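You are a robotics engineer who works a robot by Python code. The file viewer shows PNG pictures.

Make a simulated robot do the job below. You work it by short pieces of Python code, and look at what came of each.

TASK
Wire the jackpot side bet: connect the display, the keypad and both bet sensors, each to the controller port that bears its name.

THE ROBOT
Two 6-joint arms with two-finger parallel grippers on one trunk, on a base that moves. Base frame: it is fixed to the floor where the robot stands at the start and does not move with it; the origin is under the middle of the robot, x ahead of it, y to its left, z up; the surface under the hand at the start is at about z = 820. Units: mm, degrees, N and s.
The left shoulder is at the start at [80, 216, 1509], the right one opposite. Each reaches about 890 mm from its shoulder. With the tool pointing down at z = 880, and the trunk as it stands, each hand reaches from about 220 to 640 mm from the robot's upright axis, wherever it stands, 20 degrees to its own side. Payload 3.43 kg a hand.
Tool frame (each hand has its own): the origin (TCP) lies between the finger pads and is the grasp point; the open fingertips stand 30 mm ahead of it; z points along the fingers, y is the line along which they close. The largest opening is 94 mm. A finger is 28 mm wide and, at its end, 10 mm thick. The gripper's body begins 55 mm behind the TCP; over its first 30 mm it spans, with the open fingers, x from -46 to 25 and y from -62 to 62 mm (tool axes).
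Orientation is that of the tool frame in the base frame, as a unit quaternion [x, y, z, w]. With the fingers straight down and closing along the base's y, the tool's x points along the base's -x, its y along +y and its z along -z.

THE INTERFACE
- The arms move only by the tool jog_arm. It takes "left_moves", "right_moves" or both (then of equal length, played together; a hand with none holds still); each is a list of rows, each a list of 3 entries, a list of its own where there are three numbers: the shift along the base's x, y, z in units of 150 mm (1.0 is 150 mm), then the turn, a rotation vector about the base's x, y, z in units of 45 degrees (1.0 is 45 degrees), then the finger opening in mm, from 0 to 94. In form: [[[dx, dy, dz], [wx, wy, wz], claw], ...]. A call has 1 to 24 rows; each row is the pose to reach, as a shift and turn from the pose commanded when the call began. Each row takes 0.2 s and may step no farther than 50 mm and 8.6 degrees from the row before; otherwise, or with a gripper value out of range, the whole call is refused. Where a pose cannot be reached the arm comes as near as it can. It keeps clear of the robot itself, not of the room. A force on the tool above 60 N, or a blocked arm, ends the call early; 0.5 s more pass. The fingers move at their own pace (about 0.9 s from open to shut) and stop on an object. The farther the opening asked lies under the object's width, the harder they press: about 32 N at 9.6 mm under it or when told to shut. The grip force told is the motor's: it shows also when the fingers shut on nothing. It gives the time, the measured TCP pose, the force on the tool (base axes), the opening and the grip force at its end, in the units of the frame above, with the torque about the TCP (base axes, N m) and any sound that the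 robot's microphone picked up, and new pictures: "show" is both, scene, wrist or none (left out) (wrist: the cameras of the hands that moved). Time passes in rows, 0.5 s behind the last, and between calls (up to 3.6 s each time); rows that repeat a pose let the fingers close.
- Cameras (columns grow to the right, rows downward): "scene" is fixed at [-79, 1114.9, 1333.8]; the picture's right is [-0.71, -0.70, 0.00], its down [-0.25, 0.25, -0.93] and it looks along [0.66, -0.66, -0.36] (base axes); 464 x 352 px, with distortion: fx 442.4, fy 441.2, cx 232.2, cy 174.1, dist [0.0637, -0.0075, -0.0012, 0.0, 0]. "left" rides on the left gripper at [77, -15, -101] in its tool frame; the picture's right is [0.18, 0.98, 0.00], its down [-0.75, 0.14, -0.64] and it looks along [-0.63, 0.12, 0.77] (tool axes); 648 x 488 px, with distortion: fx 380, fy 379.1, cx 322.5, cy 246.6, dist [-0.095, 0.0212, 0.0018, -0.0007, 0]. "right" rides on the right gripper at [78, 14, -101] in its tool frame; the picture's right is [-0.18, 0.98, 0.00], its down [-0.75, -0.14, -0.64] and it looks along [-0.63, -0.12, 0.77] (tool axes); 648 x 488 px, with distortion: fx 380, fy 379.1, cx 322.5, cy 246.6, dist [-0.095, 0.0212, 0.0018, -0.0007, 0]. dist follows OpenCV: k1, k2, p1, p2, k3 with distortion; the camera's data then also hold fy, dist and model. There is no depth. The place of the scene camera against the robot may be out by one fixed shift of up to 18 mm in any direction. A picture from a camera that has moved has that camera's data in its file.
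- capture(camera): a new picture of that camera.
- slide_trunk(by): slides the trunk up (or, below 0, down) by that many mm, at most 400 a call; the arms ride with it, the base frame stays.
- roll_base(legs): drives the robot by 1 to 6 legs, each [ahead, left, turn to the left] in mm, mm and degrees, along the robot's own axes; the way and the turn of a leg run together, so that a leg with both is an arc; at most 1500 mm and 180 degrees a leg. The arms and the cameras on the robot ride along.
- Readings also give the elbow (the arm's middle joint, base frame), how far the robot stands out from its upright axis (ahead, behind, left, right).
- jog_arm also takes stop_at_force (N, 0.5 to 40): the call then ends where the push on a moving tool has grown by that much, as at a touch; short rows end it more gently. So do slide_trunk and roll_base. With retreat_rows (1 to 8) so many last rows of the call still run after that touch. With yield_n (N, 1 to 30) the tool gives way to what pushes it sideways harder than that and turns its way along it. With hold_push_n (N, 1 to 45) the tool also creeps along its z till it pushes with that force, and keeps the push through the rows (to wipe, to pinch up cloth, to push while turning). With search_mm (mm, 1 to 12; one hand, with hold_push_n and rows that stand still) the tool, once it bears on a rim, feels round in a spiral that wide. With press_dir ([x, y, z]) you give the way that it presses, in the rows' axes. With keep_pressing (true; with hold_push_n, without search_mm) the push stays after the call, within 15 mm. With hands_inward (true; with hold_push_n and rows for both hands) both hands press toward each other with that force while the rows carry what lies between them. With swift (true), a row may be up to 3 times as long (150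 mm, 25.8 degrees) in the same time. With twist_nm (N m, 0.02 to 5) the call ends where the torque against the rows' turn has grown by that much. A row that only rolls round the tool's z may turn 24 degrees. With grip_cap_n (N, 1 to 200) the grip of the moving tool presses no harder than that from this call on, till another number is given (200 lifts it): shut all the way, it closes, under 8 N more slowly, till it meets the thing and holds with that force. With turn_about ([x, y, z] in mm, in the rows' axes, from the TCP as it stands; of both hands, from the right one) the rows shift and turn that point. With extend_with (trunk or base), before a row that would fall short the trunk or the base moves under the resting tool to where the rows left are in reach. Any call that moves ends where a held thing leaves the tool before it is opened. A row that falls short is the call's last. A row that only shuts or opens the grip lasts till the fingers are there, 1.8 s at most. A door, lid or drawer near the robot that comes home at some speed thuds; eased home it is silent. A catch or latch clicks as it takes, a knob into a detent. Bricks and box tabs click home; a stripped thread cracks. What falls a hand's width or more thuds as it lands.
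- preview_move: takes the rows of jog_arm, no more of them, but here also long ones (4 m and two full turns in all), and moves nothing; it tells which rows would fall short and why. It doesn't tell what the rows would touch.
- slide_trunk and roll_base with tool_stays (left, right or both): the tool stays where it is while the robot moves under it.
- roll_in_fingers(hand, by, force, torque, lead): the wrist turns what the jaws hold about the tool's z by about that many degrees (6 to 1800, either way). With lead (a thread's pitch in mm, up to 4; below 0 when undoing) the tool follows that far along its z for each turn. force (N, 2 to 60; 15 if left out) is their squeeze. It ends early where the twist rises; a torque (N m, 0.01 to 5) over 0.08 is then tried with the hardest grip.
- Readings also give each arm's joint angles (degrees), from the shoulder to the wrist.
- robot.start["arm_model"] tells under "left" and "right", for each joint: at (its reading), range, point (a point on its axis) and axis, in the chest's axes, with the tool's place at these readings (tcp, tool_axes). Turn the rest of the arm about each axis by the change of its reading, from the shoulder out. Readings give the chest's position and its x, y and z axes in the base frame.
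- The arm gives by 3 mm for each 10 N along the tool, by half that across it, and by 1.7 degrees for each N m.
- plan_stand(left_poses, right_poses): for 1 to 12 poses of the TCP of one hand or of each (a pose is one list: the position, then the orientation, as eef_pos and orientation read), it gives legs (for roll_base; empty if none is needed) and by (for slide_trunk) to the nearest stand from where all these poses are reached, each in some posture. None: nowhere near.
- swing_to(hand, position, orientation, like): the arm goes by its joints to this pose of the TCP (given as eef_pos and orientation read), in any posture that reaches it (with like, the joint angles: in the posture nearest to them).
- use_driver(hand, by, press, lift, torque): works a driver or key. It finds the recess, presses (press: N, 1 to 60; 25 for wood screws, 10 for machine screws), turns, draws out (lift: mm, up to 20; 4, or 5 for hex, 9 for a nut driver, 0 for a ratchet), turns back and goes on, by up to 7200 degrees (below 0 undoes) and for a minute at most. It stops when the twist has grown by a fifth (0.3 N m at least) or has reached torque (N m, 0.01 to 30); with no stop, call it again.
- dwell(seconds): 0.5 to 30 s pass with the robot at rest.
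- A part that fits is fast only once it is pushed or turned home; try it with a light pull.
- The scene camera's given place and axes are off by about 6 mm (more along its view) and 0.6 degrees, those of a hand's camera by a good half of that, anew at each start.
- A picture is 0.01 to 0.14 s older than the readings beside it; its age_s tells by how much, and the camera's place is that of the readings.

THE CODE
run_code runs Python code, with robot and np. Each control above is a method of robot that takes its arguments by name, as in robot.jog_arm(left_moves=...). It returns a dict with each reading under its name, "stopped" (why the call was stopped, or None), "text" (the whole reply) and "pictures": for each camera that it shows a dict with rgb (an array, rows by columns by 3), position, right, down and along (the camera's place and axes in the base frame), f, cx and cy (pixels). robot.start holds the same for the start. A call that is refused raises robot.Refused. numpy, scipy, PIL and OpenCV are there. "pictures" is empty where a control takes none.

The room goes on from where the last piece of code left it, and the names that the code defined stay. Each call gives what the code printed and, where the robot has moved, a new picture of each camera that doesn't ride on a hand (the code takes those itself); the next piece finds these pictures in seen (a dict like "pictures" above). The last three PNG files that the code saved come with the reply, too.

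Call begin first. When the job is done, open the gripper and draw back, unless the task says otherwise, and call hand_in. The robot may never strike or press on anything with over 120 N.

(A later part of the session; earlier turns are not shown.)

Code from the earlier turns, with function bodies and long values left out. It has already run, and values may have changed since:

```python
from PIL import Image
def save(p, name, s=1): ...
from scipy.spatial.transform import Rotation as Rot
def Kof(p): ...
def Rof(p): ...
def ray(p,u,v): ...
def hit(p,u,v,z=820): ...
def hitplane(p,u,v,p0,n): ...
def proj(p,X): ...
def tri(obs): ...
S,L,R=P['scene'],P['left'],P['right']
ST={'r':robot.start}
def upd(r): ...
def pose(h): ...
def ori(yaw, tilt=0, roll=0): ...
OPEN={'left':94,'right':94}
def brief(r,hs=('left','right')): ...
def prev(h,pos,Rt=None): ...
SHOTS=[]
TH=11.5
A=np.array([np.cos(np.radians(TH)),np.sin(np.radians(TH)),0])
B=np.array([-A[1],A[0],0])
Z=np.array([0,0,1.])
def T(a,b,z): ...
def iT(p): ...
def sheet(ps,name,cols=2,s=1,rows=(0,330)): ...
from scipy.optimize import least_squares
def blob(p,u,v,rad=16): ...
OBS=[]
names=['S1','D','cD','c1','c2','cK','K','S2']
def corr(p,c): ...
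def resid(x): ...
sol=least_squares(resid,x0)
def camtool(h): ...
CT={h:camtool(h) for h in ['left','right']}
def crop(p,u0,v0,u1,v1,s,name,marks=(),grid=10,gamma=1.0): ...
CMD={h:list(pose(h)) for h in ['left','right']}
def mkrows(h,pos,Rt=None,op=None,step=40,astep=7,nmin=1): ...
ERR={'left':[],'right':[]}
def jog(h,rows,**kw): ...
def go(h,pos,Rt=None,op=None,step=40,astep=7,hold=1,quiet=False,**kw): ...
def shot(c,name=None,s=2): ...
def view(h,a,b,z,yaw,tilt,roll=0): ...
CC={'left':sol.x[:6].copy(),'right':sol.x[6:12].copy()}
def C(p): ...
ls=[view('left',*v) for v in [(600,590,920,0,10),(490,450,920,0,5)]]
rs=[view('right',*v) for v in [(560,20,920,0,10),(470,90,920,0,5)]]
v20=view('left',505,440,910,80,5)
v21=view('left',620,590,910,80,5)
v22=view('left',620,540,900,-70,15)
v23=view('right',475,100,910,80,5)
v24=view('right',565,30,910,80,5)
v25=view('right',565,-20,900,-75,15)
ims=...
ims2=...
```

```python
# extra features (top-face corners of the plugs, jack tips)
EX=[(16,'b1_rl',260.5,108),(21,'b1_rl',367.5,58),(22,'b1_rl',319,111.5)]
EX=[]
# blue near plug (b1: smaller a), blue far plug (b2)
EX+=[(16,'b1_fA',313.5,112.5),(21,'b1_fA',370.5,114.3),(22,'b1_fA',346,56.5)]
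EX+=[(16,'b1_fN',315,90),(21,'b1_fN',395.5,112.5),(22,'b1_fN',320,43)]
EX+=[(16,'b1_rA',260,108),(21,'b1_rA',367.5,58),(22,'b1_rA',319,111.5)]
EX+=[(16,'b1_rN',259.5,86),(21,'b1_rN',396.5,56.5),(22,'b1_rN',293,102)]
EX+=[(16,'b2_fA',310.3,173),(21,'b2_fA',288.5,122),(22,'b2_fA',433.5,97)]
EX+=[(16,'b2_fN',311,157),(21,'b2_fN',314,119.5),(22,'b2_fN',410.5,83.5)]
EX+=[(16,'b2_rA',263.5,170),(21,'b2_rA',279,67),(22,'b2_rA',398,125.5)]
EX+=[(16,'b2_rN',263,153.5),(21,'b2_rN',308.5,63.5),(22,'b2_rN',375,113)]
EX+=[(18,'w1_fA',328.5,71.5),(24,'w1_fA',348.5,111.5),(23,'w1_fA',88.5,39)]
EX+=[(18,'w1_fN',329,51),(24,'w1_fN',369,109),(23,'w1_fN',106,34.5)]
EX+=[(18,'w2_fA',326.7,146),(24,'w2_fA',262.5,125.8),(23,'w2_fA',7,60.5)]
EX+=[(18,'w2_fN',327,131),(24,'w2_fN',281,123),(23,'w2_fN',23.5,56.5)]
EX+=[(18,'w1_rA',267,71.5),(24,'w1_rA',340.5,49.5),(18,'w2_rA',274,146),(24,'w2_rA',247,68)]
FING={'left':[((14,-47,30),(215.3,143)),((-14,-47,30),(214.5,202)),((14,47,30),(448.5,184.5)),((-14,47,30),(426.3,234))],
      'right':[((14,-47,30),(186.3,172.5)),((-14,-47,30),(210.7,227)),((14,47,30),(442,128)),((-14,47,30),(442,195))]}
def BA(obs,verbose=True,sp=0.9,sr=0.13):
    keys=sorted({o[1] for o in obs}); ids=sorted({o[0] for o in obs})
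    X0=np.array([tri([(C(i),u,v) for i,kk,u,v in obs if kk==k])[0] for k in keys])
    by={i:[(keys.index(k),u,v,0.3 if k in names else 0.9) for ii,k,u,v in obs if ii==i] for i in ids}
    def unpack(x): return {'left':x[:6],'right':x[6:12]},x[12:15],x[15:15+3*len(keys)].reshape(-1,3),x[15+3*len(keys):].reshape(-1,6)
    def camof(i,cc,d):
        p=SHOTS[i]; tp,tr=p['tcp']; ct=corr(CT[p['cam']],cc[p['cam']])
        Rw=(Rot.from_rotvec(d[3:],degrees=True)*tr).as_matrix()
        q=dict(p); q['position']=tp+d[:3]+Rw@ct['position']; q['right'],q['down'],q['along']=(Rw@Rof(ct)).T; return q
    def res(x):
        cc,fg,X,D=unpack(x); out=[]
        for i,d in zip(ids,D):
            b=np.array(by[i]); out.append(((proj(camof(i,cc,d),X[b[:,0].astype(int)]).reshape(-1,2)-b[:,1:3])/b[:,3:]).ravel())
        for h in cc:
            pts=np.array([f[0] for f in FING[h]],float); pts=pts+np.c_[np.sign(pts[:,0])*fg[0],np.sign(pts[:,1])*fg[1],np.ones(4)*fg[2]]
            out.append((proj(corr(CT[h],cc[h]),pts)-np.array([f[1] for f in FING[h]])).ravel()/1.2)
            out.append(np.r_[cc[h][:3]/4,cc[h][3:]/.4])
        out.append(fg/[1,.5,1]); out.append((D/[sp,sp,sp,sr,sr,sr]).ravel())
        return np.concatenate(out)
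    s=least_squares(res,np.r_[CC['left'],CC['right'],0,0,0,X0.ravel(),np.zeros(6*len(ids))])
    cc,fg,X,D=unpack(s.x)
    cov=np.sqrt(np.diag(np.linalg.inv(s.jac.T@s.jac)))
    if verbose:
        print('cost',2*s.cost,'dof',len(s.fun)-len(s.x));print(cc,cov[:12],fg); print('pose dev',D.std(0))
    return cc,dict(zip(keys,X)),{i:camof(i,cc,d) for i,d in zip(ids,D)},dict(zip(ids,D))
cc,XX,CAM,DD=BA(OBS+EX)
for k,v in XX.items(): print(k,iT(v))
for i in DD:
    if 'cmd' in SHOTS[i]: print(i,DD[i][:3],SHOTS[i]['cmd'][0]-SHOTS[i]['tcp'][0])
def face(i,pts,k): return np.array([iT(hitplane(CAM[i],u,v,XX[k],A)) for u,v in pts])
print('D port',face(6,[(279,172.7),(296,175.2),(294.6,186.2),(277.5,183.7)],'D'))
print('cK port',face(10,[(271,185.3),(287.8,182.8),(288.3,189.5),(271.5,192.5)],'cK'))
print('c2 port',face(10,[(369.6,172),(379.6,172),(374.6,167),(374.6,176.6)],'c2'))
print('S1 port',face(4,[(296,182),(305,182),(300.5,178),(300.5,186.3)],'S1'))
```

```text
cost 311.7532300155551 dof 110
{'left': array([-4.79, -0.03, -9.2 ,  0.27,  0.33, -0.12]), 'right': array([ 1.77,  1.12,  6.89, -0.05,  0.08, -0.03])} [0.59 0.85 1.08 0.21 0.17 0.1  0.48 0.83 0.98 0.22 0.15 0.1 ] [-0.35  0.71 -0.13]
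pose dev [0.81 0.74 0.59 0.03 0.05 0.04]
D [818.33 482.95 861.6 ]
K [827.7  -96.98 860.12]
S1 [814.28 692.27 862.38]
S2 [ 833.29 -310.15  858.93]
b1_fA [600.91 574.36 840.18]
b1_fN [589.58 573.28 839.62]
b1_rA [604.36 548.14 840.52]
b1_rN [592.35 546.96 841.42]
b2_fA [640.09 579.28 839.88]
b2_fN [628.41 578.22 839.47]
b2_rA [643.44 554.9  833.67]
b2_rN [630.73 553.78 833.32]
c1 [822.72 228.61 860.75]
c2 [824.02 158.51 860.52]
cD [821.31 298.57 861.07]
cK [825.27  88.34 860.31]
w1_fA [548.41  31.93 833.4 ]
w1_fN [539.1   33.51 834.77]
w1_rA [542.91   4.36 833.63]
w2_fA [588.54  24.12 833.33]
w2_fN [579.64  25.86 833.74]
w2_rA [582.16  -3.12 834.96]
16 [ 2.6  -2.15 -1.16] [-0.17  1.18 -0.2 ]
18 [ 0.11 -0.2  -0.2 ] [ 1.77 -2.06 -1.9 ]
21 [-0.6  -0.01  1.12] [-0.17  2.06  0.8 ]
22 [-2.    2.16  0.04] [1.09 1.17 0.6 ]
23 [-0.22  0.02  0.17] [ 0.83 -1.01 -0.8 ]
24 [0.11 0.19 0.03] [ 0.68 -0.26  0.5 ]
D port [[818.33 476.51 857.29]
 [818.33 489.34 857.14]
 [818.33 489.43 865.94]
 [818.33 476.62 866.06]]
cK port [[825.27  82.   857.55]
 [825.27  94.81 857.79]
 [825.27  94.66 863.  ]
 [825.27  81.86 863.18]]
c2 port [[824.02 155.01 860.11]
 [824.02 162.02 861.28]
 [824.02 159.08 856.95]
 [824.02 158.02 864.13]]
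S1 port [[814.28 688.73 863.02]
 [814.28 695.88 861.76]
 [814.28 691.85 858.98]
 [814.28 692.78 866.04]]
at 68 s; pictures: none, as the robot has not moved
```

```python
for i,k,u,v in EX: print(i,k,proj(CAM[i],XX[k])-(u,v))
for i in (16,21,22):
    print(i,[(k,iT(hit(C(i),u,v,839))[:2]) for ii,k,u,v in EX if ii==i])
ims=[crop(SHOTS[i],*box,5,None,[(u,v) for ii,k,u,v in EX if ii==i]) for i,box in [(16,(230,55,360,190)),(22,(280,0,450,135))]]
Image.fromarray(np.hstack(ims)).save('left.png')
```

```text
16 b1_fA [-1.54  0.69]
21 b1_fA [0.4 0.3]
22 b1_fA [ 0.18 -0.97]
16 b1_fN [-1.2   1.21]
21 b1_fN [-0.51  0.19]
22 b1_fN [-0.92 -1.22]
16 b1_rA [-1.64  2.07]
21 b1_rA [ 1.25 -0.36]
22 b1_rA [ 0.47 -1.87]
16 b1_rN [-2.13  2.02]
21 b1_rN [ 0.91 -0.  ]
22 b1_rN [ 0.13 -2.2 ]
16 b2_fA [-1.38  2.26]
21 b2_fA [-0.33  0.14]
22 b2_fA [-1.07 -1.84]
16 b2_fN [-0.48  1.08]
21 b2_fN [-1.45  0.61]
22 b2_fN [-1.73 -1.14]
16 b2_rA [ 3.7  -4.06]
21 b2_rA [ 0.55 -0.77]
22 b2_rA [1.89 4.2 ]
16 b2_rN [ 4.18 -6.2 ]
21 b2_rN [-0.78  0.34]
22 b2_rN [1.48 5.37]
18 w1_fA [ 0.03 -0.42]
24 w1_fA [-0.11  0.07]
23 w1_fA [-0.28  0.07]
18 w1_fN [-0.39  0.74]
24 w1_fN [0.03 0.25]
23 w1_fN [ 0.73 -0.2 ]
18 w2_fA [ 0.13 -0.59]
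24 w2_fA [-0.04 -0.14]
23 w2_fA [-0.39  0.28]
18 w2_fN [0.21 0.16]
24 w2_fN [ 0.09 -0.12]
23 w2_fN [-0.01 -0.09]
18 w1_rA [-0.05 -0.05]
24 w1_rA [-0.04  0.05]
18 w2_rA [0.04 0.04]
24 w2_rA [ 0.02 -0.04]
16 [('b1_fA', array([599.74, 576.68])), ('b1_fN', array([587.63, 575.33])), ('b1_rA', array([602.76, 549.82])), ('b1_rN', array([590.97, 548.74])), ('b2_fA', array([638.47, 581.44])), ('b2_fN', array([627.21, 579.98])), ('b2_rA', array([642.16, 554.55])), ('b2_rN', array([630.55, 553.41]))]
21 [('b1_fA', array([601.78, 577.14])), ('b1_fN', array([589.92, 575.79])), ('b1_rA', array([605.56, 550.81])), ('b1_rN', array([593.02, 549.72])), ('b2_fA', array([641.35, 582.17])), ('b2_fN', array([628.89, 580.59])), ('b2_rA', array([644.41, 555.56])), ('b2_rN', array([631.29, 553.83]))]
22 [('b1_fA', array([606.97, 571.68])), ('b1_fN', array([595.63, 570.99])), ('b1_rA', array([610.67, 543.9 ])), ('b1_rN', array([598.66, 542.07])), ('b2_fA', array([647.7, 576.7])), ('b2_fN', array([635.55, 576.22])), ('b2_rA', array([644.49, 556.95])), ('b2_rN', array([631.87, 556.63]))]
at 68 s; pictures: left.png
```

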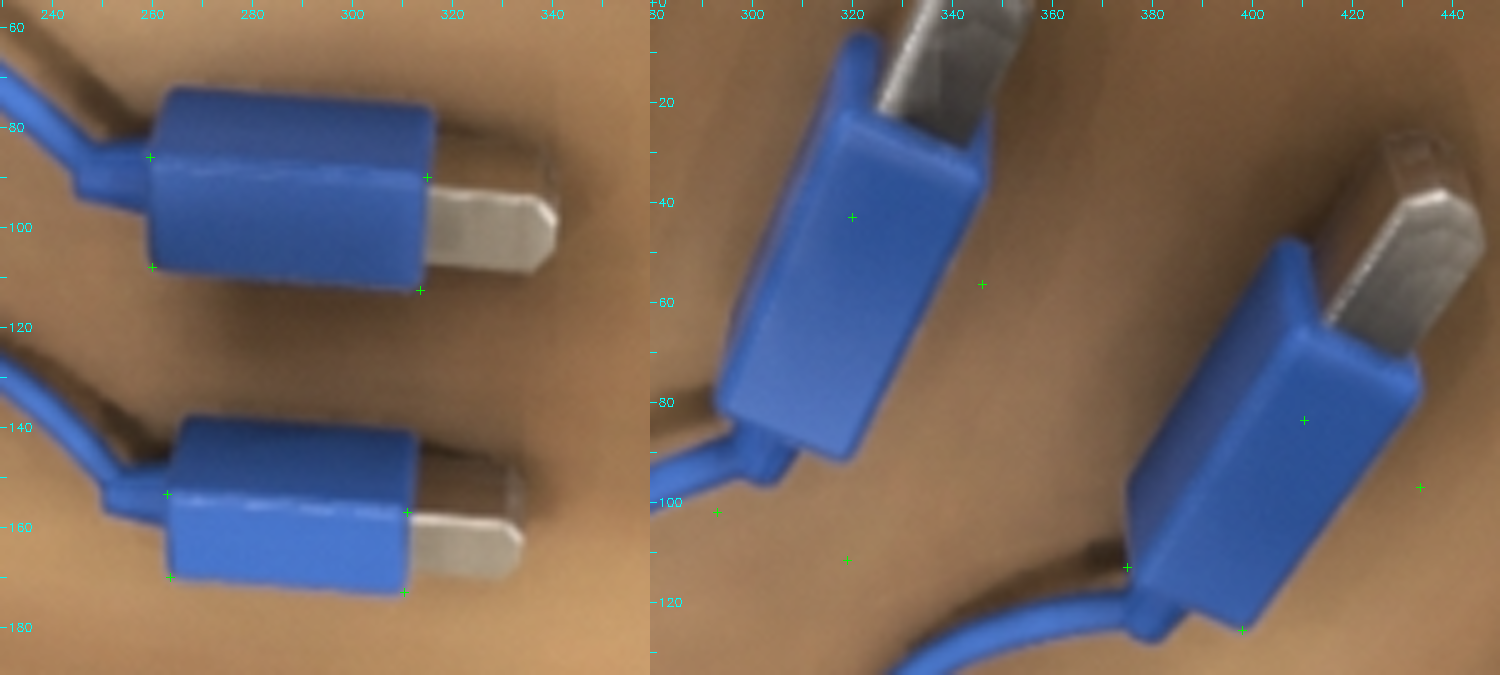

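```python
fix={'b1_fA':(346,36.5),'b1_fN':(320,23),'b1_rA':(319,91.5),'b1_rN':(293,82),'b2_fA':(433.5,77),'b2_fN':(410.5,65),'b2_rA':(398,125.5),'b2_rN':(377,116.5)}
EX=[(i,k,*(fix[k] if i==22 else (u,v))) for i,k,u,v in EX]
cc,XX,CAM,DD=BA(OBS+EX)
for k,v in XX.items(): print(k,iT(v))
for i in DD:
    if 'cmd' in SHOTS[i]: print(i,DD[i][:3],SHOTS[i]['cmd'][0]-SHOTS[i]['tcp'][0])
CC={h:cc[h].copy() for h in cc}
CTc={h:corr(CT[h],CC[h]) for h in CC}
print({h:CTc[h]['position'] for h in CC})
def C(p):
    if isinstance(p,int): p=SHOTS[p]
    if p['cam']=='scene': return p
    if p['id'] in CAM: return CAM[p['id']]
    tp,tr=p['tcp']; ct=CTc[p['cam']]; Rw=tr.as_matrix()
    q=dict(p); q['position']=tp+Rw@ct['position']; q['right'],q['down'],q['along']=(Rw@Rof(ct)).T; return q
# bottom edges -> table height
for i,k,(u,v) in [(16,'b1_fN',(316.5,76)),(16,'b2_fN',(312.5,141)),(18,'w1_fN',(328,38)),(18,'w2_fN',(326.5,115.5))]:
    print(k,iT(hitplane(C(i),u,v,XX[k],A)))
print('jack',[iT(tri(o)[0]) for o in [[(C(17),361,100.5),(C(20),382.5,168.5)],[(C(17),361.5,164),(C(20),316,182)],[(C(19),375,66.5),(C(23),366,141)],[(C(19),376,143),(C(23),291,160)]]])
```

```text
cost 57.31795715891075 dof 110
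{'left': array([-3.66,  0.03, -7.78,  0.33,  0.04, -0.2 ]), 'right': array([ 1.91,  1.01,  7.38, -0.08,  0.03, -0.05])} [0.58 0.85 1.08 0.21 0.17 0.1  0.48 0.83 0.98 0.22 0.15 0.1 ] [-0.44  0.42 -0.25]
pose dev [0.33 0.41 0.52 0.03 0.03 0.03]
D [819.15 482.65 861.33]
K [827.51 -96.92 860.39]
S1 [816.48 692.19 861.44]
S2 [ 833.46 -310.32  859.09]
b1_fA [600.76 576.58 836.12]
b1_fN [589.45 575.46 835.59]
b1_rA [604.23 550.33 835.34]
b1_rN [592.16 549.1  836.36]
b2_fA [639.99 581.57 835.32]
b2_fN [628.29 580.29 835.59]
b2_rA [643.05 554.94 835.72]
b2_rN [630.96 553.63 836.24]
c1 [823.17 228.28 860.7 ]
c2 [824.21 158.18 860.6 ]
cD [821.71 298.17 861.03]
cK [825.3   88.08 860.48]
w1_fA [548.52  32.04 833.4 ]
w1_fN [539.23  33.62 834.76]
w1_rA [543.02   4.53 833.68]
w2_fA [588.54  24.22 833.41]
w2_fN [579.66  25.96 833.8 ]
w2_rA [582.15  -2.96 835.05]
16 [-0.1  -1.1  -0.83] [-0.17  1.18 -0.2 ]
18 [-0.01 -0.04 -0.23] [ 1.77 -2.06 -1.9 ]
21 [-0.4   0.34  0.36] [-0.17  2.06  0.8 ]
22 [0.5  0.77 0.47] [1.09 1.17 0.6 ]
23 [-0.08 -0.12  0.22] [ 0.83 -1.01 -0.8 ]
24 [0.1  0.15 0.01] [ 0.68 -0.26  0.5 ]
{'left': array([  80.99,  -18.17, -106.03]), 'right': array([ 72.24,  15.88, -96.54])}
b1_fN [589.45 575.61 819.59]
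b2_fN [628.29 580.08 820.35]
w1_fN [539.23  33.98 818.8 ]
w2_fN [579.66  26.14 818.4 ]
jack [array([474.94, 463.29, 827.68]), array([511.95, 473.29, 827.94]), array([455.12, 123.51, 828.68]), array([494.93, 119.87, 829.67])]
at 68 s; pictures: none, as the robot has not moved
```

```python
go('left',T(560,480,1020),ori(TH,0),quiet=True)
go('left',T(520,480,1020),ori(TH-100,10),quiet=True)
prev('left',T(520,480,1020),ori(TH-125,20))
v=view('left',520,480,1020,-125,20)
save(v,'left.png',2)
# screen corners
X,res=tri([(C(2),625/2,525/2),(C(5),908-648,286),(C(6),385,639-330),(C(9),862-648,934-660)]); print('screen bottom-left front',iT(X),res)
X,res=tri([(C(5),665-648,254),(C(7),923-648,628-330),(C(8),335,959-660)]); print('screen bottom-right front',iT(X),res)
```

```text
left hand would fall short: row 2 (row 2: joint 5 at its end (1 is at the shoulder); short by 1.0 mm and 12.0 degrees; no clear posture reaches the last pose from here; it does with the base -71.0 mm ahead and 71.0 to the left; it does with the tool turned by [14.0, -6.0, 0.0] degrees about the base axes; with extend_with the robot looks for a place from which the rows are in reach)
shot 26 left tcp [ 519.67  478.7  1018.6 ] err [-0.33 -1.3  -1.4 ] [ 4.53 -0.86 10.86] J [11.5, 12.4, 0.0, 94.0, 13.6, -115.2, -120.2]
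screen bottom-left front [868.2  581.84 944.78] [0.39 0.08 0.63 0.56]
screen bottom-right front [869.24 384.55 947.12] [1.14 1.51 2.27]
at 75 s; pictures: scene, left.png
```

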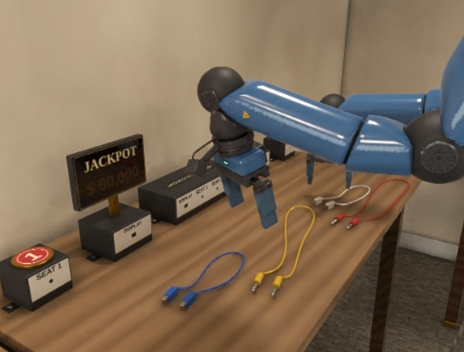

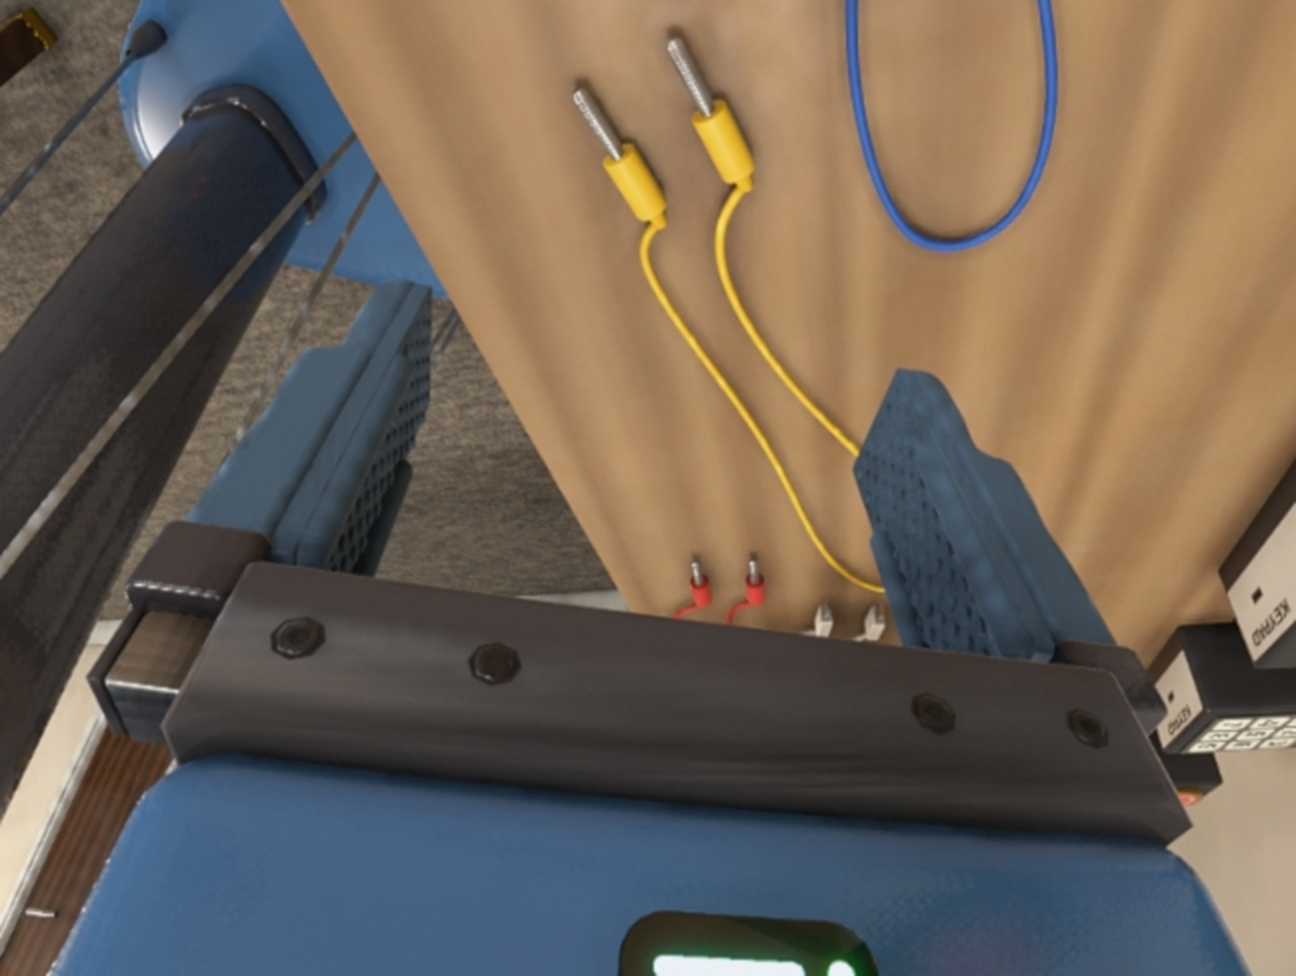

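```python
for (u,v) in [(310,215),(150,530),(0,830),(352,137),(0,570)]:
    print(iT(hitplane(C(26),u/2,v/2,T(0,228,0),B)))
def resync(h): CMD[h]=list(pose(h)); ERR[h]=[]
resync('left')
r=go('left',T(560,480,1020),ori(TH-30,10))
resync('left')
r=go('left',T(560,480,1020),ori(TH,20))
resync('right')
r=go('right',T(560,0,1020),ori(TH,20))
for h,pp in [('left',[list(T(802,483,885))+list(ori(12.4,10).as_quat()),list(T(805,298,885))+list(ori(12.4,10).as_quat()),list(T(600,560,850))+list(ori(110,10).as_quat())])]:
    print(robot.plan_stand(left_poses=pp)['text'])
```

```text
[ 54.59 228.   434.6 ]
[ 63.19 228.   829.82]
[  58.22  228.   1043.78]
[ 50.34 228.   275.25]
[-80.49 228.   854.66]
left pos [454.1, 581.5, 1019.4] yaw/tilt/roll -18.6 9.8 0.1 F [-0.6, -0.5, -0.1] T [-0.02, 0.0, -0.01] w 94.2 gf 0.1 J [7.6, 9.8, 0.0, 98.4, 5.9, -100.3, -35.9] elb [123.8, 491.2, 1158.5]
base [-4.8, 233.3, 11.3] chest [-4.7, 232.2, 1509.0] stopped: None t 78.5
left pos [451.6, 582.8, 1019.8] yaw/tilt/roll 11.5 20.4 -0.1 F [0.1, -0.3, 0.0] T [-0.01, -0.02, -0.01] w 94.2 gf 0.1 J [6.1, 2.7, 0.0, 105.6, 2.1, -88.1, -5.4] elb [83.0, 472.3, 1151.8]
base [-4.8, 233.3, 11.3] chest [-5.2, 232.1, 1509.0] stopped: None t 79.9
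right pos [549.5, 110.5, 1019.1] yaw/tilt/roll 11.8 20.2 0.0 F [-0.5, 0.1, 0.7] T [0.0, -0.01, 0.01] w 94.1 gf 0.0 J [1.8, 3.0, 0.0, 105.1, 0.7, -87.9, -2.1] elb [173.6, 47.3, 1151.0]
base [-4.8, 233.4, 11.3] chest [-4.7, 232.2, 1509.0] stopped: None t 82.8
legs: [[225.0, -75.0, 0.0]]
by: -100.0
at 83 s; pictures: scene
```

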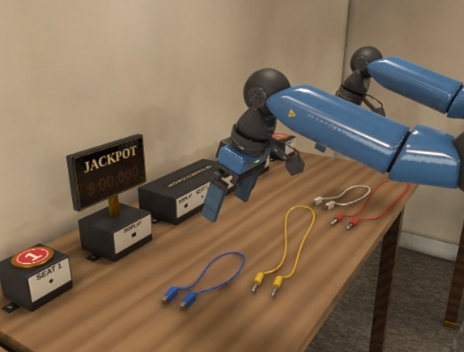

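```python
r=upd(robot.roll_base(legs=[[140,0,0]],tool_stays='both')); brief(r)
resync('left');resync('right')
go('left',T(640,480,980),ori(TH,30)); go('right',T(640,0,980),ori(TH,30))
r=upd(robot.slide_trunk(by=-160,tool_stays='both')); 
r=upd(robot.dwell(seconds=1)); brief(r)
resync('left');resync('right')
YAW=12.4
for h,a,b in [('left',800,692),('left',803,483),('left',805,228),('right',808,158),('right',815,-310)]:
    print(h,a,b,end=' '); prev(h,T(a,b,885),ori(YAW,10))
prev('right',T(455,85,850),ori(105,10)); prev('left',T(480,430,850),ori(85,10))
```

```text
left pos [454.8, 583.9, 1020.4] yaw/tilt/roll 11.3 20.4 -0.2 F [-0.4, 0.3, -0.7] T [0.02, -0.04, 0.0] w 94.2 gf 0.0 J [9.8, -19.4, 0.0, 126.6, 3.4, -87.1, -9.1] elb [93.0, 457.6, 1153.7]
right pos [553.7, 111.6, 1019.7] yaw/tilt/roll 11.7 20.2 0.0 F [-0.3, 0.4, 0.0] T [0.0, -0.03, 0.0] w 94.1 gf 0.0 J [2.7, -19.2, 0.0, 126.3, 1.0, -86.9, -2.9] elb [171.6, 51.6, 1151.3]
base [133.4, 257.1, 11.0] chest [135.5, 259.9, 1508.8] stopped: None t 86.2
left pos [531.2, 597.3, 979.6] yaw/tilt/roll 11.4 30.2 -0.1 F [-0.1, 0.3, -0.5] T [-0.01, 0.01, 0.03] w 94.2 gf 0.0 J [8.1, -13.1, 0.0, 111.5, 4.3, -68.6, -8.3] elb [127.3, 471.2, 1144.4]
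base [133.3, 257.1, 11.0] chest [135.1, 259.8, 1508.8] stopped: None t 87.9
right pos [626.1, 129.3, 980.2] yaw/tilt/roll 11.5 30.1 -0.0 F [0.5, -0.8, -0.6] T [0.01, 0.0, -0.01] w 94.1 gf 0.1 J [1.6, -13.1, 0.0, 111.6, 1.0, -68.4, -2.1] elb [209.5, 53.6, 1145.8]
base [133.3, 257.1, 11.0] chest [135.1, 259.9, 1508.8] stopped: None t 89.7
left pos [530.7, 597.7, 980.3] yaw/tilt/roll 11.4 30.2 -0.1 F [0.1, -0.7, 0.2] T [-0.01, -0.02, -0.02] w 94.2 gf 0.0 J [8.1, -5.1, 0.0, 134.4, 4.0, -99.5, -6.1] elb [177.6, 487.0, 986.9]
right pos [626.3, 129.9, 980.7] yaw/tilt/roll 11.5 30.1 -0.0 F [0.4, 0.3, -0.4] T [0.02, -0.01, 0.03] w 94.1 gf 0.1 J [1.6, -5.1, 0.0, 134.6, 0.9, -99.4, -1.6] elb [258.5, 65.4, 985.3]
base [133.3, 257.1, 11.0] chest [135.7, 260.1, 1349.7] stopped: None t 93.7
left 800 692 every row is in reach
left 803 483 every row is in reach
left 805 228 every row is in reach
right 808 158 every row is in reach
right 815 -310 every row is in reach
every row is in reach
every row is in reach
at 94 s; pictures: scene
```

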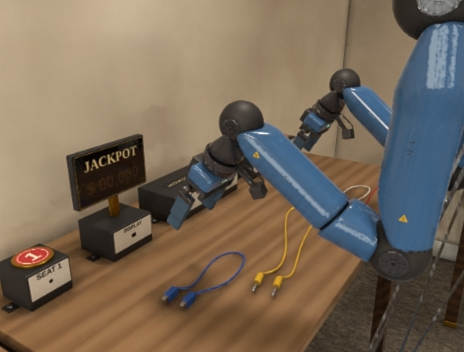

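```python
def autoobs(p,keys=None,tol=6):
    out=[]
    for k in (keys or names):
        u,v=proj(C(p),XX[k])
        if not(25<u<620 and 20<v<300): continue
        dist=np.linalg.norm(XX[k]-C(p)['position']); rad=int(380/dist*10)+5
        x,y,ar=blob(p,u,v,rad)
        print('   ',k,'pred',np.array([u,v]),'found',np.array([x,y]),'area',ar)
        out.append((p['id'],k,x,y))
    return out
NEW=[];ims=[]
for h,k in [('left','S1'),('left','D'),('left','cD'),('left','c1')]:
    a,b,z=iT(XX[k]); p=view(h,a-55,b,880,1,35); NEW+=autoobs(p,[k]); u,v=proj(C(p),XX[k]).astype(int); ims.append(crop(p,u-25,v-25,u+25,v+25,6,None,gamma=.5))
    p=view(h,a-50,b,890,1,10); NEW+=autoobs(p,[k]); pl=p
go('left',T(680,480,960),ori(TH,20),quiet=True)
for h,k in [('right','c2'),('right','cK'),('right','K'),('right','S2')]:
    a,b,z=iT(XX[k]); p=view(h,a-55,b,880,1,35); NEW+=autoobs(p,[k]); u,v=proj(C(p),XX[k]).astype(int); ims.append(crop(p,u-25,v-25,u+25,v+25,6,None,gamma=.5))
    p=view(h,a-50,b,890,1,10); NEW+=autoobs(p,[k])
go('right',T(680,-50,960),ori(TH,20),quiet=True)
Image.fromarray(np.vstack([np.hstack(ims[:4]),np.hstack(ims[4:])])).save('left.png')
sheet([pl,p],'right.png')
```

```text
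shot 27 left tcp [760.58 692.26 879.3 ] err [-0.89  0.07 -0.7 ] [ 0.22  0.49 -0.01] J [33.4, 15.9, 0.0, 87.3, 18.1, -73.5, -32.7]
    S1 pred [313.06 234.47] found [312.64 233.54] area 165.5625
shot 28 left tcp [766.96 693.01 887.2 ] err [ 0.48  0.81 -2.8 ] [0.38 0.11 0.21] J [28.2, 29.5, 0.0, 74.1, 4.1, -94.6, -26.0]
    S1 pred [307.82 262.74] found [310.91 258.99] area 134.875
shot 29 left tcp [765.89 481.57 878.4 ] err [ 1.74 -1.07 -1.6 ] [0.3  0.13 0.24] J [5.5, 5.1, 0.0, 101.5, 2.1, -71.7, -3.9]
    D pred [315.54 234.01] found [316.53 233.62] area 446.4375
shot 30 left tcp [769.91 481.27 889.8 ] err [ 0.76 -1.38 -0.2 ] [0.46 0.35 0.23] J [4.7, 19.9, 0.0, 89.5, 0.1, -99.4, -3.2]
    D pred [312.31 259.19] found [311.95 257.65] area 365.125
shot 31 left tcp [768.08 298.77 878.4 ] err [ 1.37  0.59 -1.6 ] [0.22 0.23 0.1 ] J [-20.5, 9.4, 0.0, 96.2, -13.2, -73.2, 22.1]
    cD pred [312.49 233.42] found [309.58 232.21] area 450.8125
shot 32 left tcp [772.95 298.08 890.  ] err [ 1.23 -0.09  0.  ] [-0.07 -0.05  0.17] J [-16.7, 23.5, 0.0, 84.0, -3.1, -98.0, 17.4]
    cD pred [310.75 257.  ] found [307.94 256.51] area 367.75
shot 33 left tcp [767.52 228.26 880.2 ] err [-0.65 -0.01  0.2 ] [0.13 0.37 0.31] J [-29.2, 14.4, 0.0, 89.8, -17.9, -74.4, 31.0]
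    c1 pred [313.15 231.03] found [311.7  231.18] area 163.6875
shot 34 left tcp [772.93 227.78 888.9 ] err [-0.24 -0.5  -1.1 ] [0.26 0.1  0.2 ] J [-24.4, 28.0, 0.0, 76.7, -4.6, -96.0, 25.1]
    c1 pred [310.53 260.21] found [310.57 257.84] area 135.0625
shot 35 right tcp [768.06 155.7  876.4 ] err [-1.15 -2.48 -3.6 ] [-0.17  0.08 -0.15] J [-20.6, 9.6, 0.0, 95.4, -11.7, -72.0, 19.7]
    c2 pred [335.29 232.25] found [331.81 232.79] area 189.1875
shot 36 right tcp [774.21 158.33 889.1 ] err [-0.    0.15 -0.9 ] [-0.06  0.06 -0.05] J [-17.3, 24.3, 0.0, 82.6, -2.8, -97.4, 15.6]
    c2 pred [332.72 256.12] found [331.45 254.  ] area 153.9375
shot 37 right tcp [771.33  88.5  879.6 ] err [ 1.03  0.42 -0.4 ] [-0.11  0.23 -0.01] J [-11.1, 7.3, 0.0, 99.0, -6.1, -71.9, 9.9]
    cK pred [327.62 225.41] found [328.31 227.03] area 328.875
shot 38 right tcp [775.46  87.76 888.3 ] err [ 0.16 -0.32 -1.7 ] [-0.05 -0.05 -0.05] J [-9.3, 21.7, 0.0, 86.8, -1.4, -98.4, 7.7]
    cK pred [333.72 256.67] found [332.37 253.67] area 263.6875
shot 39 right tcp [773.05 -95.64 877.6 ] err [ 0.55  1.28 -2.4 ] [-0.17  0.08 -0.15] J [15.2, 8.7, 0.0, 97.1, 9.6, -72.3, -16.4]
    K pred [326.65 229.47] found [324.85 229.17] area 324.125
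shot 40 right tcp [777.11 -96.77 889.6 ] err [-0.4   0.15 -0.4 ] [ 0.08 -0.15 -0.04] J [12.6, 23.0, 0.0, 84.7, 2.5, -97.9, -13.1]
    K pred [332.59 254.97] found [330.96 254.28] area 266.0625
shot 41 right tcp [ 777.62 -309.44  877.4 ] err [-0.84  0.88 -2.6 ] [ 0.04  0.14 -0.45] J [38.8, 25.9, 0.0, 72.0, 22.8, -71.2, -42.0]
    S2 pred [328.09 227.99] found [332.65 227.25] area 198.25
shot 42 right tcp [ 782.19 -309.56  888.9 ] err [-1.27  0.77 -1.1 ] [-0.13 -0.05 -0.42] J [33.3, 39.8, 0.0, 56.3, 5.5, -87.5, -34.2]
    S2 pred [332.44 255.47] found [337.93 250.3 ] area 156.4375
at 134 s; pictures: scene, left.png, right.png
```

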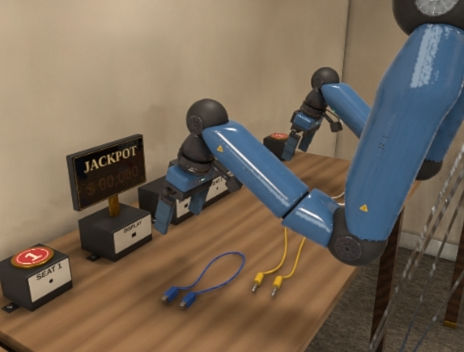

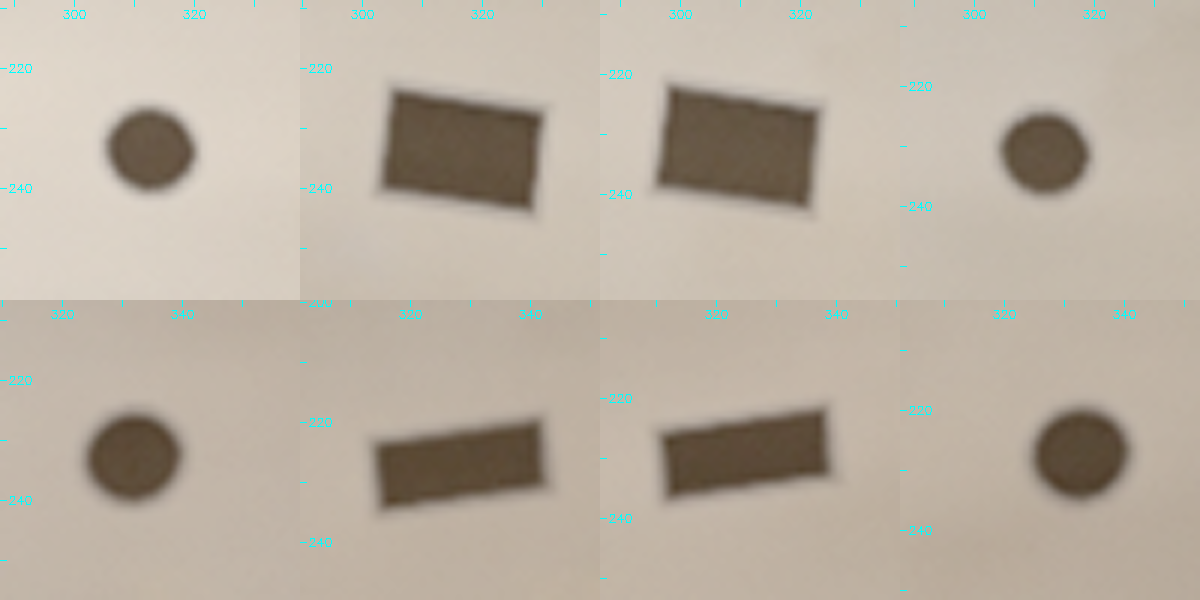

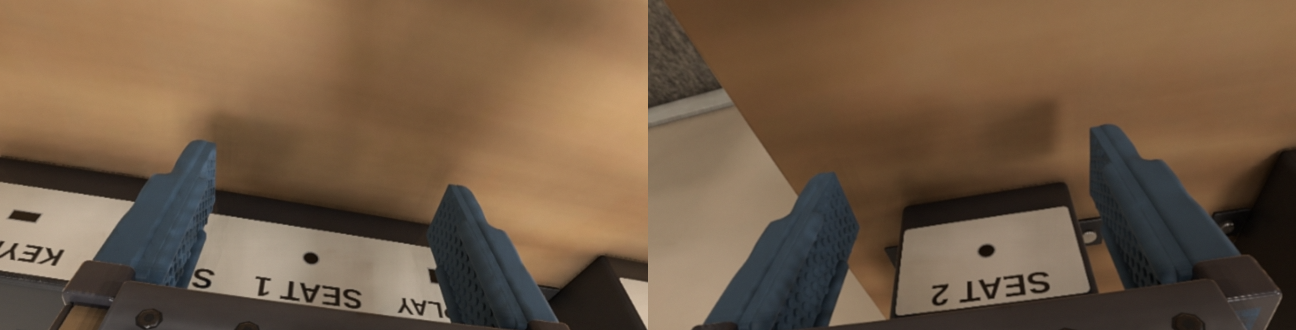

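```python
cc,XX,CAM,DD=BA(OBS+EX+NEW,sp=0.9,sr=0.08)
CC={h:cc[h].copy() for h in cc}; CTc={h:corr(CT[h],CC[h]) for h in CC}
print({h:CTc[h]['position'] for h in CC})
for k,v in XX.items(): print(k,iT(v))
for i in range(27,43): print(i,SHOTS[i]['cam'],'true-cmd',iT(SHOTS[i]['tcp'][0]+DD[i][:3]-SHOTS[i]['cmd'][0]))
pp=np.array([iT(XX[k]) for k in names]); print(np.degrees(np.polyfit(pp[:,1],pp[:,0],1)[0]), pp[:,0]-np.polyval(np.polyfit(pp[:,1],pp[:,0],1),pp[:,1]))
PL={}
for n in ['b1','b2']:
    f=(XX[n+'_fA']+XX[n+'_fN'])/2; r_=(XX[n+'_rA']+XX[n+'_rN'])/2; d=f-r_
    PL[n]=((f+r_)/2,np.degrees(np.arctan2(d[1],d[0]))); print(n,iT(PL[n][0]),PL[n][1],np.linalg.norm(d))
for n in ['w1','w2']:
    d=XX[n+'_fA']-XX[n+'_rA']; f=(XX[n+'_fA']+XX[n+'_fN'])/2
    PL[n]=(f-d/2,np.degrees(np.arctan2(d[1],d[0]))); print(n,iT(PL[n][0]),PL[n][1],np.linalg.norm(d))
```

```text
cost 76.62146547289493 dof 142
{'left': array([-3.61,  0.8 , -8.94,  0.44,  0.04, -0.24]), 'right': array([ 2.07,  1.69,  6.47,  0.  , -0.03, -0.06])} [0.45 0.66 0.79 0.16 0.13 0.07 0.38 0.61 0.71 0.14 0.1  0.06] [-0.4   0.59 -0.81]
pose dev [0.37 0.49 0.52 0.01 0.01 0.02]
{'left': array([  81.15,  -18.16, -107.41]), 'right': array([ 72.27,  16.05, -97.68])}
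D [818.64 482.41 861.5 ]
K [826.46 -97.36 861.03]
S1 [815.62 692.37 861.51]
S2 [ 829.22 -307.63  860.9 ]
b1_fA [600.7  576.64 836.03]
b1_fN [589.3 575.5 835.5]
b1_rA [604.19 550.19 835.26]
b1_rN [592.03 548.94 836.31]
b2_fA [640.23 581.69 835.18]
b2_fN [628.43 580.4  835.46]
b2_rA [643.32 554.87 835.59]
b2_rN [631.13 553.54 836.14]
c1 [822.08 227.71 861.23]
c2 [822.94 157.63 861.25]
cD [820.95 297.6  861.42]
cK [823.93  87.65 861.17]
w1_fA [548.44  31.84 834.04]
w1_fN [539.14  33.43 835.4 ]
w1_rA [542.91   4.27 834.34]
w2_fA [588.54  23.97 834.07]
w2_fN [579.64  25.72 834.46]
w2_rA [582.13  -3.25 835.71]
27 left true-cmd [-0.98  0.54 -0.81]
28 left true-cmd [ 1.26 -0.2  -2.03]
29 left true-cmd [ 1.78 -1.74 -1.71]
30 left true-cmd [ 0.82 -1.34 -0.12]
31 left true-cmd [ 1.33  1.54 -1.44]
32 left true-cmd [ 0.8   0.74 -0.4 ]
33 left true-cmd [-0.79  0.2  -0.16]
34 left true-cmd [ 0.06 -0.84 -0.79]
35 right true-cmd [-1.13 -1.45 -3.79]
36 right true-cmd [ 0.18  0.01 -0.66]
37 right true-cmd [ 0.68 -0.25 -1.26]
38 right true-cmd [ 0.59 -0.37 -1.17]
39 right true-cmd [ 0.62  1.63 -2.27]
40 right true-cmd [-0.49  0.39 -0.55]
41 right true-cmd [-0.82  1.09 -2.57]
42 right true-cmd [-1.09  0.3  -0.82]
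-0.7783638601651516 [-0.07  0.1  -0.1   0.07 -0.02  0.03  0.04 -0.06]
b1 [596.55 562.82 835.78] 108.19734720416075 26.683179209710744
b2 [635.78 567.63 835.59] 107.64426898606133 27.002476522417847
w1 [541.02  18.85 834.87] 90.1546970890567 28.118517180151855
w2 [580.89  11.24 835.09] 88.2486329000271 28.010617410967754
at 134 s; pictures: none, as the robot has not moved
```

```python
YAW=12.28
def refine(h):
    if len(ERR[h])>=3:
        e=np.mean(ERR[h],0); CMD[h]=[CMD[h][0]+e[:3],Rot.from_rotvec(e[3:],degrees=True)*CMD[h][1]]; ERR[h]=[x-e for x in ERR[h]]; print('refine',h,e,len(ERR[h]))
def force(h,s=0.6):
    r=upd(robot.dwell(seconds=s)); 
    return np.array(r[h+'_wrist_force']),r
refine('left');refine('right')
go('left',T(620,660,900),ori(108,0),op=50)
go('left',T(620,660,856),ori(108,0))
F0,r=force('left'); print(r['text'])
for i in range(12):
    r=go('left',CMD['left'][0]-[0,0,1.0],hold=3,quiet=True)
    F=np.array(r['left_wrist_force']); print(CMD['left'][0][2],r['left_eef_pos'][2],F)
    if F[2]-F0[2]>4: break
print(r['text'])
go('left',T(620,660,880))
```

```text
refine left [ 0.5  -0.23 -0.81  0.24  0.2   0.21] 9
refine right [-0.29  0.07 -1.7  -0.1   0.04 -0.18] 9
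left pos [475.2, 771.0, 899.8] yaw/tilt/roll 108.0 -0.0 0.0 F [0.5, -0.8, 0.3] T [-0.02, 0.03, 0.01] w 50.3 gf 0.2 J [32.0, 12.2, 0.0, 103.0, 0.1, -115.2, 64.8] elb [252.4, 563.8, 1003.2]
base [133.3, 257.1, 11.0] chest [135.5, 260.0, 1349.6] stopped: None t 137.4
left pos [475.1, 771.2, 855.5] yaw/tilt/roll 108.0 -0.0 0.0 F [-0.8, -0.1, -0.7] T [-0.01, 0.03, 0.0] w 50.3 gf 0.1 J [32.0, 10.4, 0.0, 97.4, 0.0, -107.8, 64.7] elb [243.8, 553.5, 999.9]
base [133.3, 257.1, 11.0] chest [135.4, 260.0, 1349.6] stopped: None t 138.3
clock: 138.9
left_eef_pos: [475.1, 771.1, 855.7]
left_orientation: [0.809, -0.588, 0.0, -0.001]
left_wrist_force: [0.3, -0.1, -0.1]
left_mean force: [-0.31, -0.14, 0.04]
left_torque: [0.0, 0.0, -0.01]
left_gripper_width: 50.3
left_grip_force: 0.1
left_joint angles: [32.0, 10.3, 0.0, 97.5, 0.0, -107.8, 64.7]
left_elbow: [243.8, 553.5, 999.9]
right_eef_pos: [675.7, 87.4, 958.1]
right_orientation: [-0.098, 0.98, 0.015, 0.172]
right_wrist_force: [-0.1, 0.5, -0.2]
right_mean force: [0.04, -0.01, -0.19]
right_torque: [-0.02, 0.01, 0.04]
right_gripper_width: 94.1
right_grip_force: 0.0
right_joint angles: [9.6, 5.9, 0.0, 120.6, 3.2, -106.9, -8.3]
right_elbow: [327.3, 65.0, 988.9]
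trunk travel left (down, up): [-680.0, 160.0]
robot x, y, heading: [133.3, 257.1, 11.0]
stands out: [520.0, 368.0, 488.0, 378.0]
chest position: [135.4, 260.0, 1349.6]
chest axes: [[0.9809, 0.1945, -0.0002], [-0.1945, 0.9809, 0.0], [0.0002, 0.0001, 1.0]]
855.0 853.9 [ 0.3 -0.1  0.7]
854.0 854.4 [ 0.1  0.  -0.5]
853.0 852.6 [0.2 0.6 1.1]
852.0 851.8 [ 0.2 -0.2  0.6]
851.0 850.4 [-0.4 -0.4 -0.2]
850.0 850.0 [-0.1 -0.2  0.9]
849.0 850.0 [0.1 0.6 2.4]
848.0 850.0 [-1.1 -1.3  5.4]
clock: 146.0
left_eef_pos: [475.6, 769.4, 850.0]
left_orientation: [0.809, -0.588, 0.0, 0.0]
left_wrist_force: [-1.1, -1.3, 5.4]
left_mean force: [-0.61, 0.3, 5.2]
left_torque: [-0.05, 0.06, -0.01]
left_gripper_width: 50.0
left_grip_force: 0.4
left_joint angles: [31.8, 10.2, 0.0, 96.5, 0.0, -106.8, 64.9]
left_elbow: [246.3, 554.4, 999.7]
right_eef_pos: [675.4, 87.0, 958.2]
right_orientation: [-0.098, 0.98, 0.015, 0.172]
right_wrist_force: [0.0, 0.2, 1.0]
right_mean force: [-0.2, -0.15, 0.15]
right_torque: [-0.02, 0.02, 0.03]
right_gripper_width: 94.1
right_grip_force: 0.0
right_joint angles: [9.6, 5.9, 0.0, 120.6, 3.2, -106.9, -8.3]
right_elbow: [327.3, 65.0, 988.9]
left joints allow a turn about the tool's z of: [230.0, -100.0]
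trunk travel left (down, up): [-680.0, 160.0]
robot x, y, heading: [133.3, 257.1, 11.0]
stands out: [519.0, 368.0, 487.0, 378.0]
chest position: [135.0, 259.5, 1348.0]
chest axes: [[0.9809, 0.1945, 0.0003], [-0.1945, 0.9809, 0.0004], [-0.0002, -0.0004, 1.0]]
left pos [473.6, 770.3, 877.9] yaw/tilt/roll 108.0 0.1 -0.1 F [-1.4, -0.4, -0.3] T [0.03, 0.03, 0.02] w 50.0 gf 0.1 J [31.9, 11.0, 0.0, 100.7, 0.0, -111.6, 64.7] elb [247.3, 559.3, 999.4]
base [133.3, 257.1, 11.0] chest [135.3, 260.0, 1348.0] stopped: None t 146.8
at 147 s; pictures: scene
```

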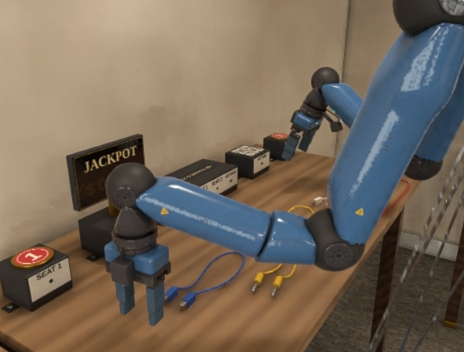

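```python
def dirv(deg): return np.array([np.cos(np.radians(deg)),np.sin(np.radians(deg)),0])
def boxpts(c,hd,L,W,z0,z1):
    f,n=dirv(hd),dirv(hd-90); c=np.array([c[0],c[1],0.])
    return np.array([c+f*i*L/2+n*j*W/2+Z*z for z in (z1,z0) for i,j in [(1,1),(1,-1),(-1,-1),(-1,1)]])
c,hd=PL['b1']; n=dirv(hd-90); base=np.array([c[0],c[1],0.])
w=50
def fpos(s,h): return base+n*(6+s-w/2)+Z*(849.8+h)   # s: gap of pushing face from the plug's side; h: tip height above table
go('left',fpos(6,35),ori(hd,0),op=w,quiet=True)
r=go('left',fpos(6,22),ori(hd,0),op=w,hold=3)
p=shot('left')
crop(p,200,100,500,300,4,'left.png',list(proj(C(p),boxpts(c,hd,26.7,12,820,836)))+list(proj(C(p),boxpts(*PL['b2'],26.7,12,820,836))))
print(np.array(ERR['left'])[-6:])
```

```text
left pos [459.5, 667.1, 872.8] yaw/tilt/roll 108.4 0.2 -0.1 F [0.0, -0.1, 0.2] T [-0.03, 0.01, 0.05] w 50.0 gf 0.0 J [20.6, -0.9, 0.0, 114.2, -0.2, -113.0, 76.5] elb [199.1, 501.3, 986.2]
base [133.3, 257.1, 11.0] chest [136.1, 260.1, 1349.7] stopped: None t 149.1
[[-0.37 -0.96  0.   -0.   -0.   -0.02]
 [-0.37 -0.96  1.   -0.   -0.   -0.02]
 [-0.37 -0.96  2.   -0.   -0.   -0.02]
 [-2.37 -0.06 -2.1   0.09 -0.07 -0.02]
 [ 0.48 -0.09 -1.4   0.25 -0.04  0.19]
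 [-0.52  0.71  1.    0.25 -0.04  0.19]]
at 149 s; pictures: scene, left.png
```

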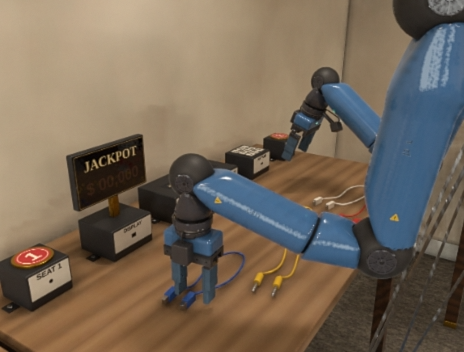

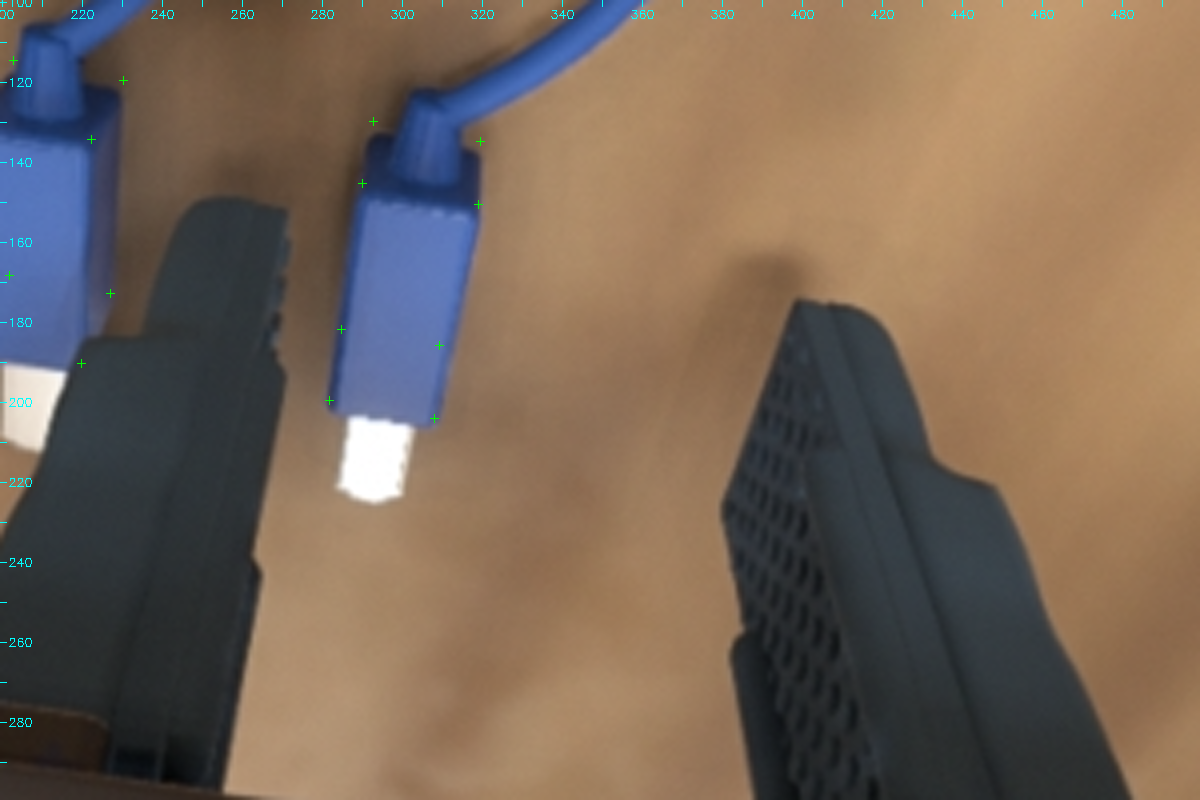

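```python
def path(h,pts,Rs=None,op=None,**kw):
    p0,r0=CMD[h]; op=OPEN[h] if op is None else op
    ops=op if hasattr(op,'__len__') else [op]*len(pts)
    rows=[[((np.array(p)-p0)/150).tolist(),([0,0,0] if Rs is None else ((Rs[i]*r0.inv()).as_rotvec(degrees=True)/45).tolist()),float(ops[i])] for i,p in enumerate(pts)]
    return jog(h,rows,**kw)
go('left',fpos(3,10),hold=2,quiet=True)
r=path('left',[fpos(*x) for x in [(0,11.5),(-2,13),(-4,14.4),(-6,15.5)]])
p1=shot('left')
r=path('left',[fpos(*x) for x in [(-8,16.3),(-10,16.9),(-12,17.3),(-15,17.5),(-17,17.5)]])
brief(r,('left',))
p2=shot('left')
Image.fromarray(np.vstack([crop(p,180,60,500,260,3,None) for p in (p1,p2)])).save('left.png')
```

```text
left pos [438.0, 658.3, 867.3] yaw/tilt/roll 108.4 0.2 -0.1 F [0.1, -0.6, -0.4] T [0.03, -0.01, 0.02] w 50.0 gf 0.0 J [21.5, -4.6, 0.0, 117.1, -0.2, -112.2, 75.6] elb [176.6, 492.9, 984.1]
base [133.3, 257.1, 11.0] chest [135.9, 260.0, 1349.7] stopped: None t 152.3
at 152 s; pictures: scene, left.png
```

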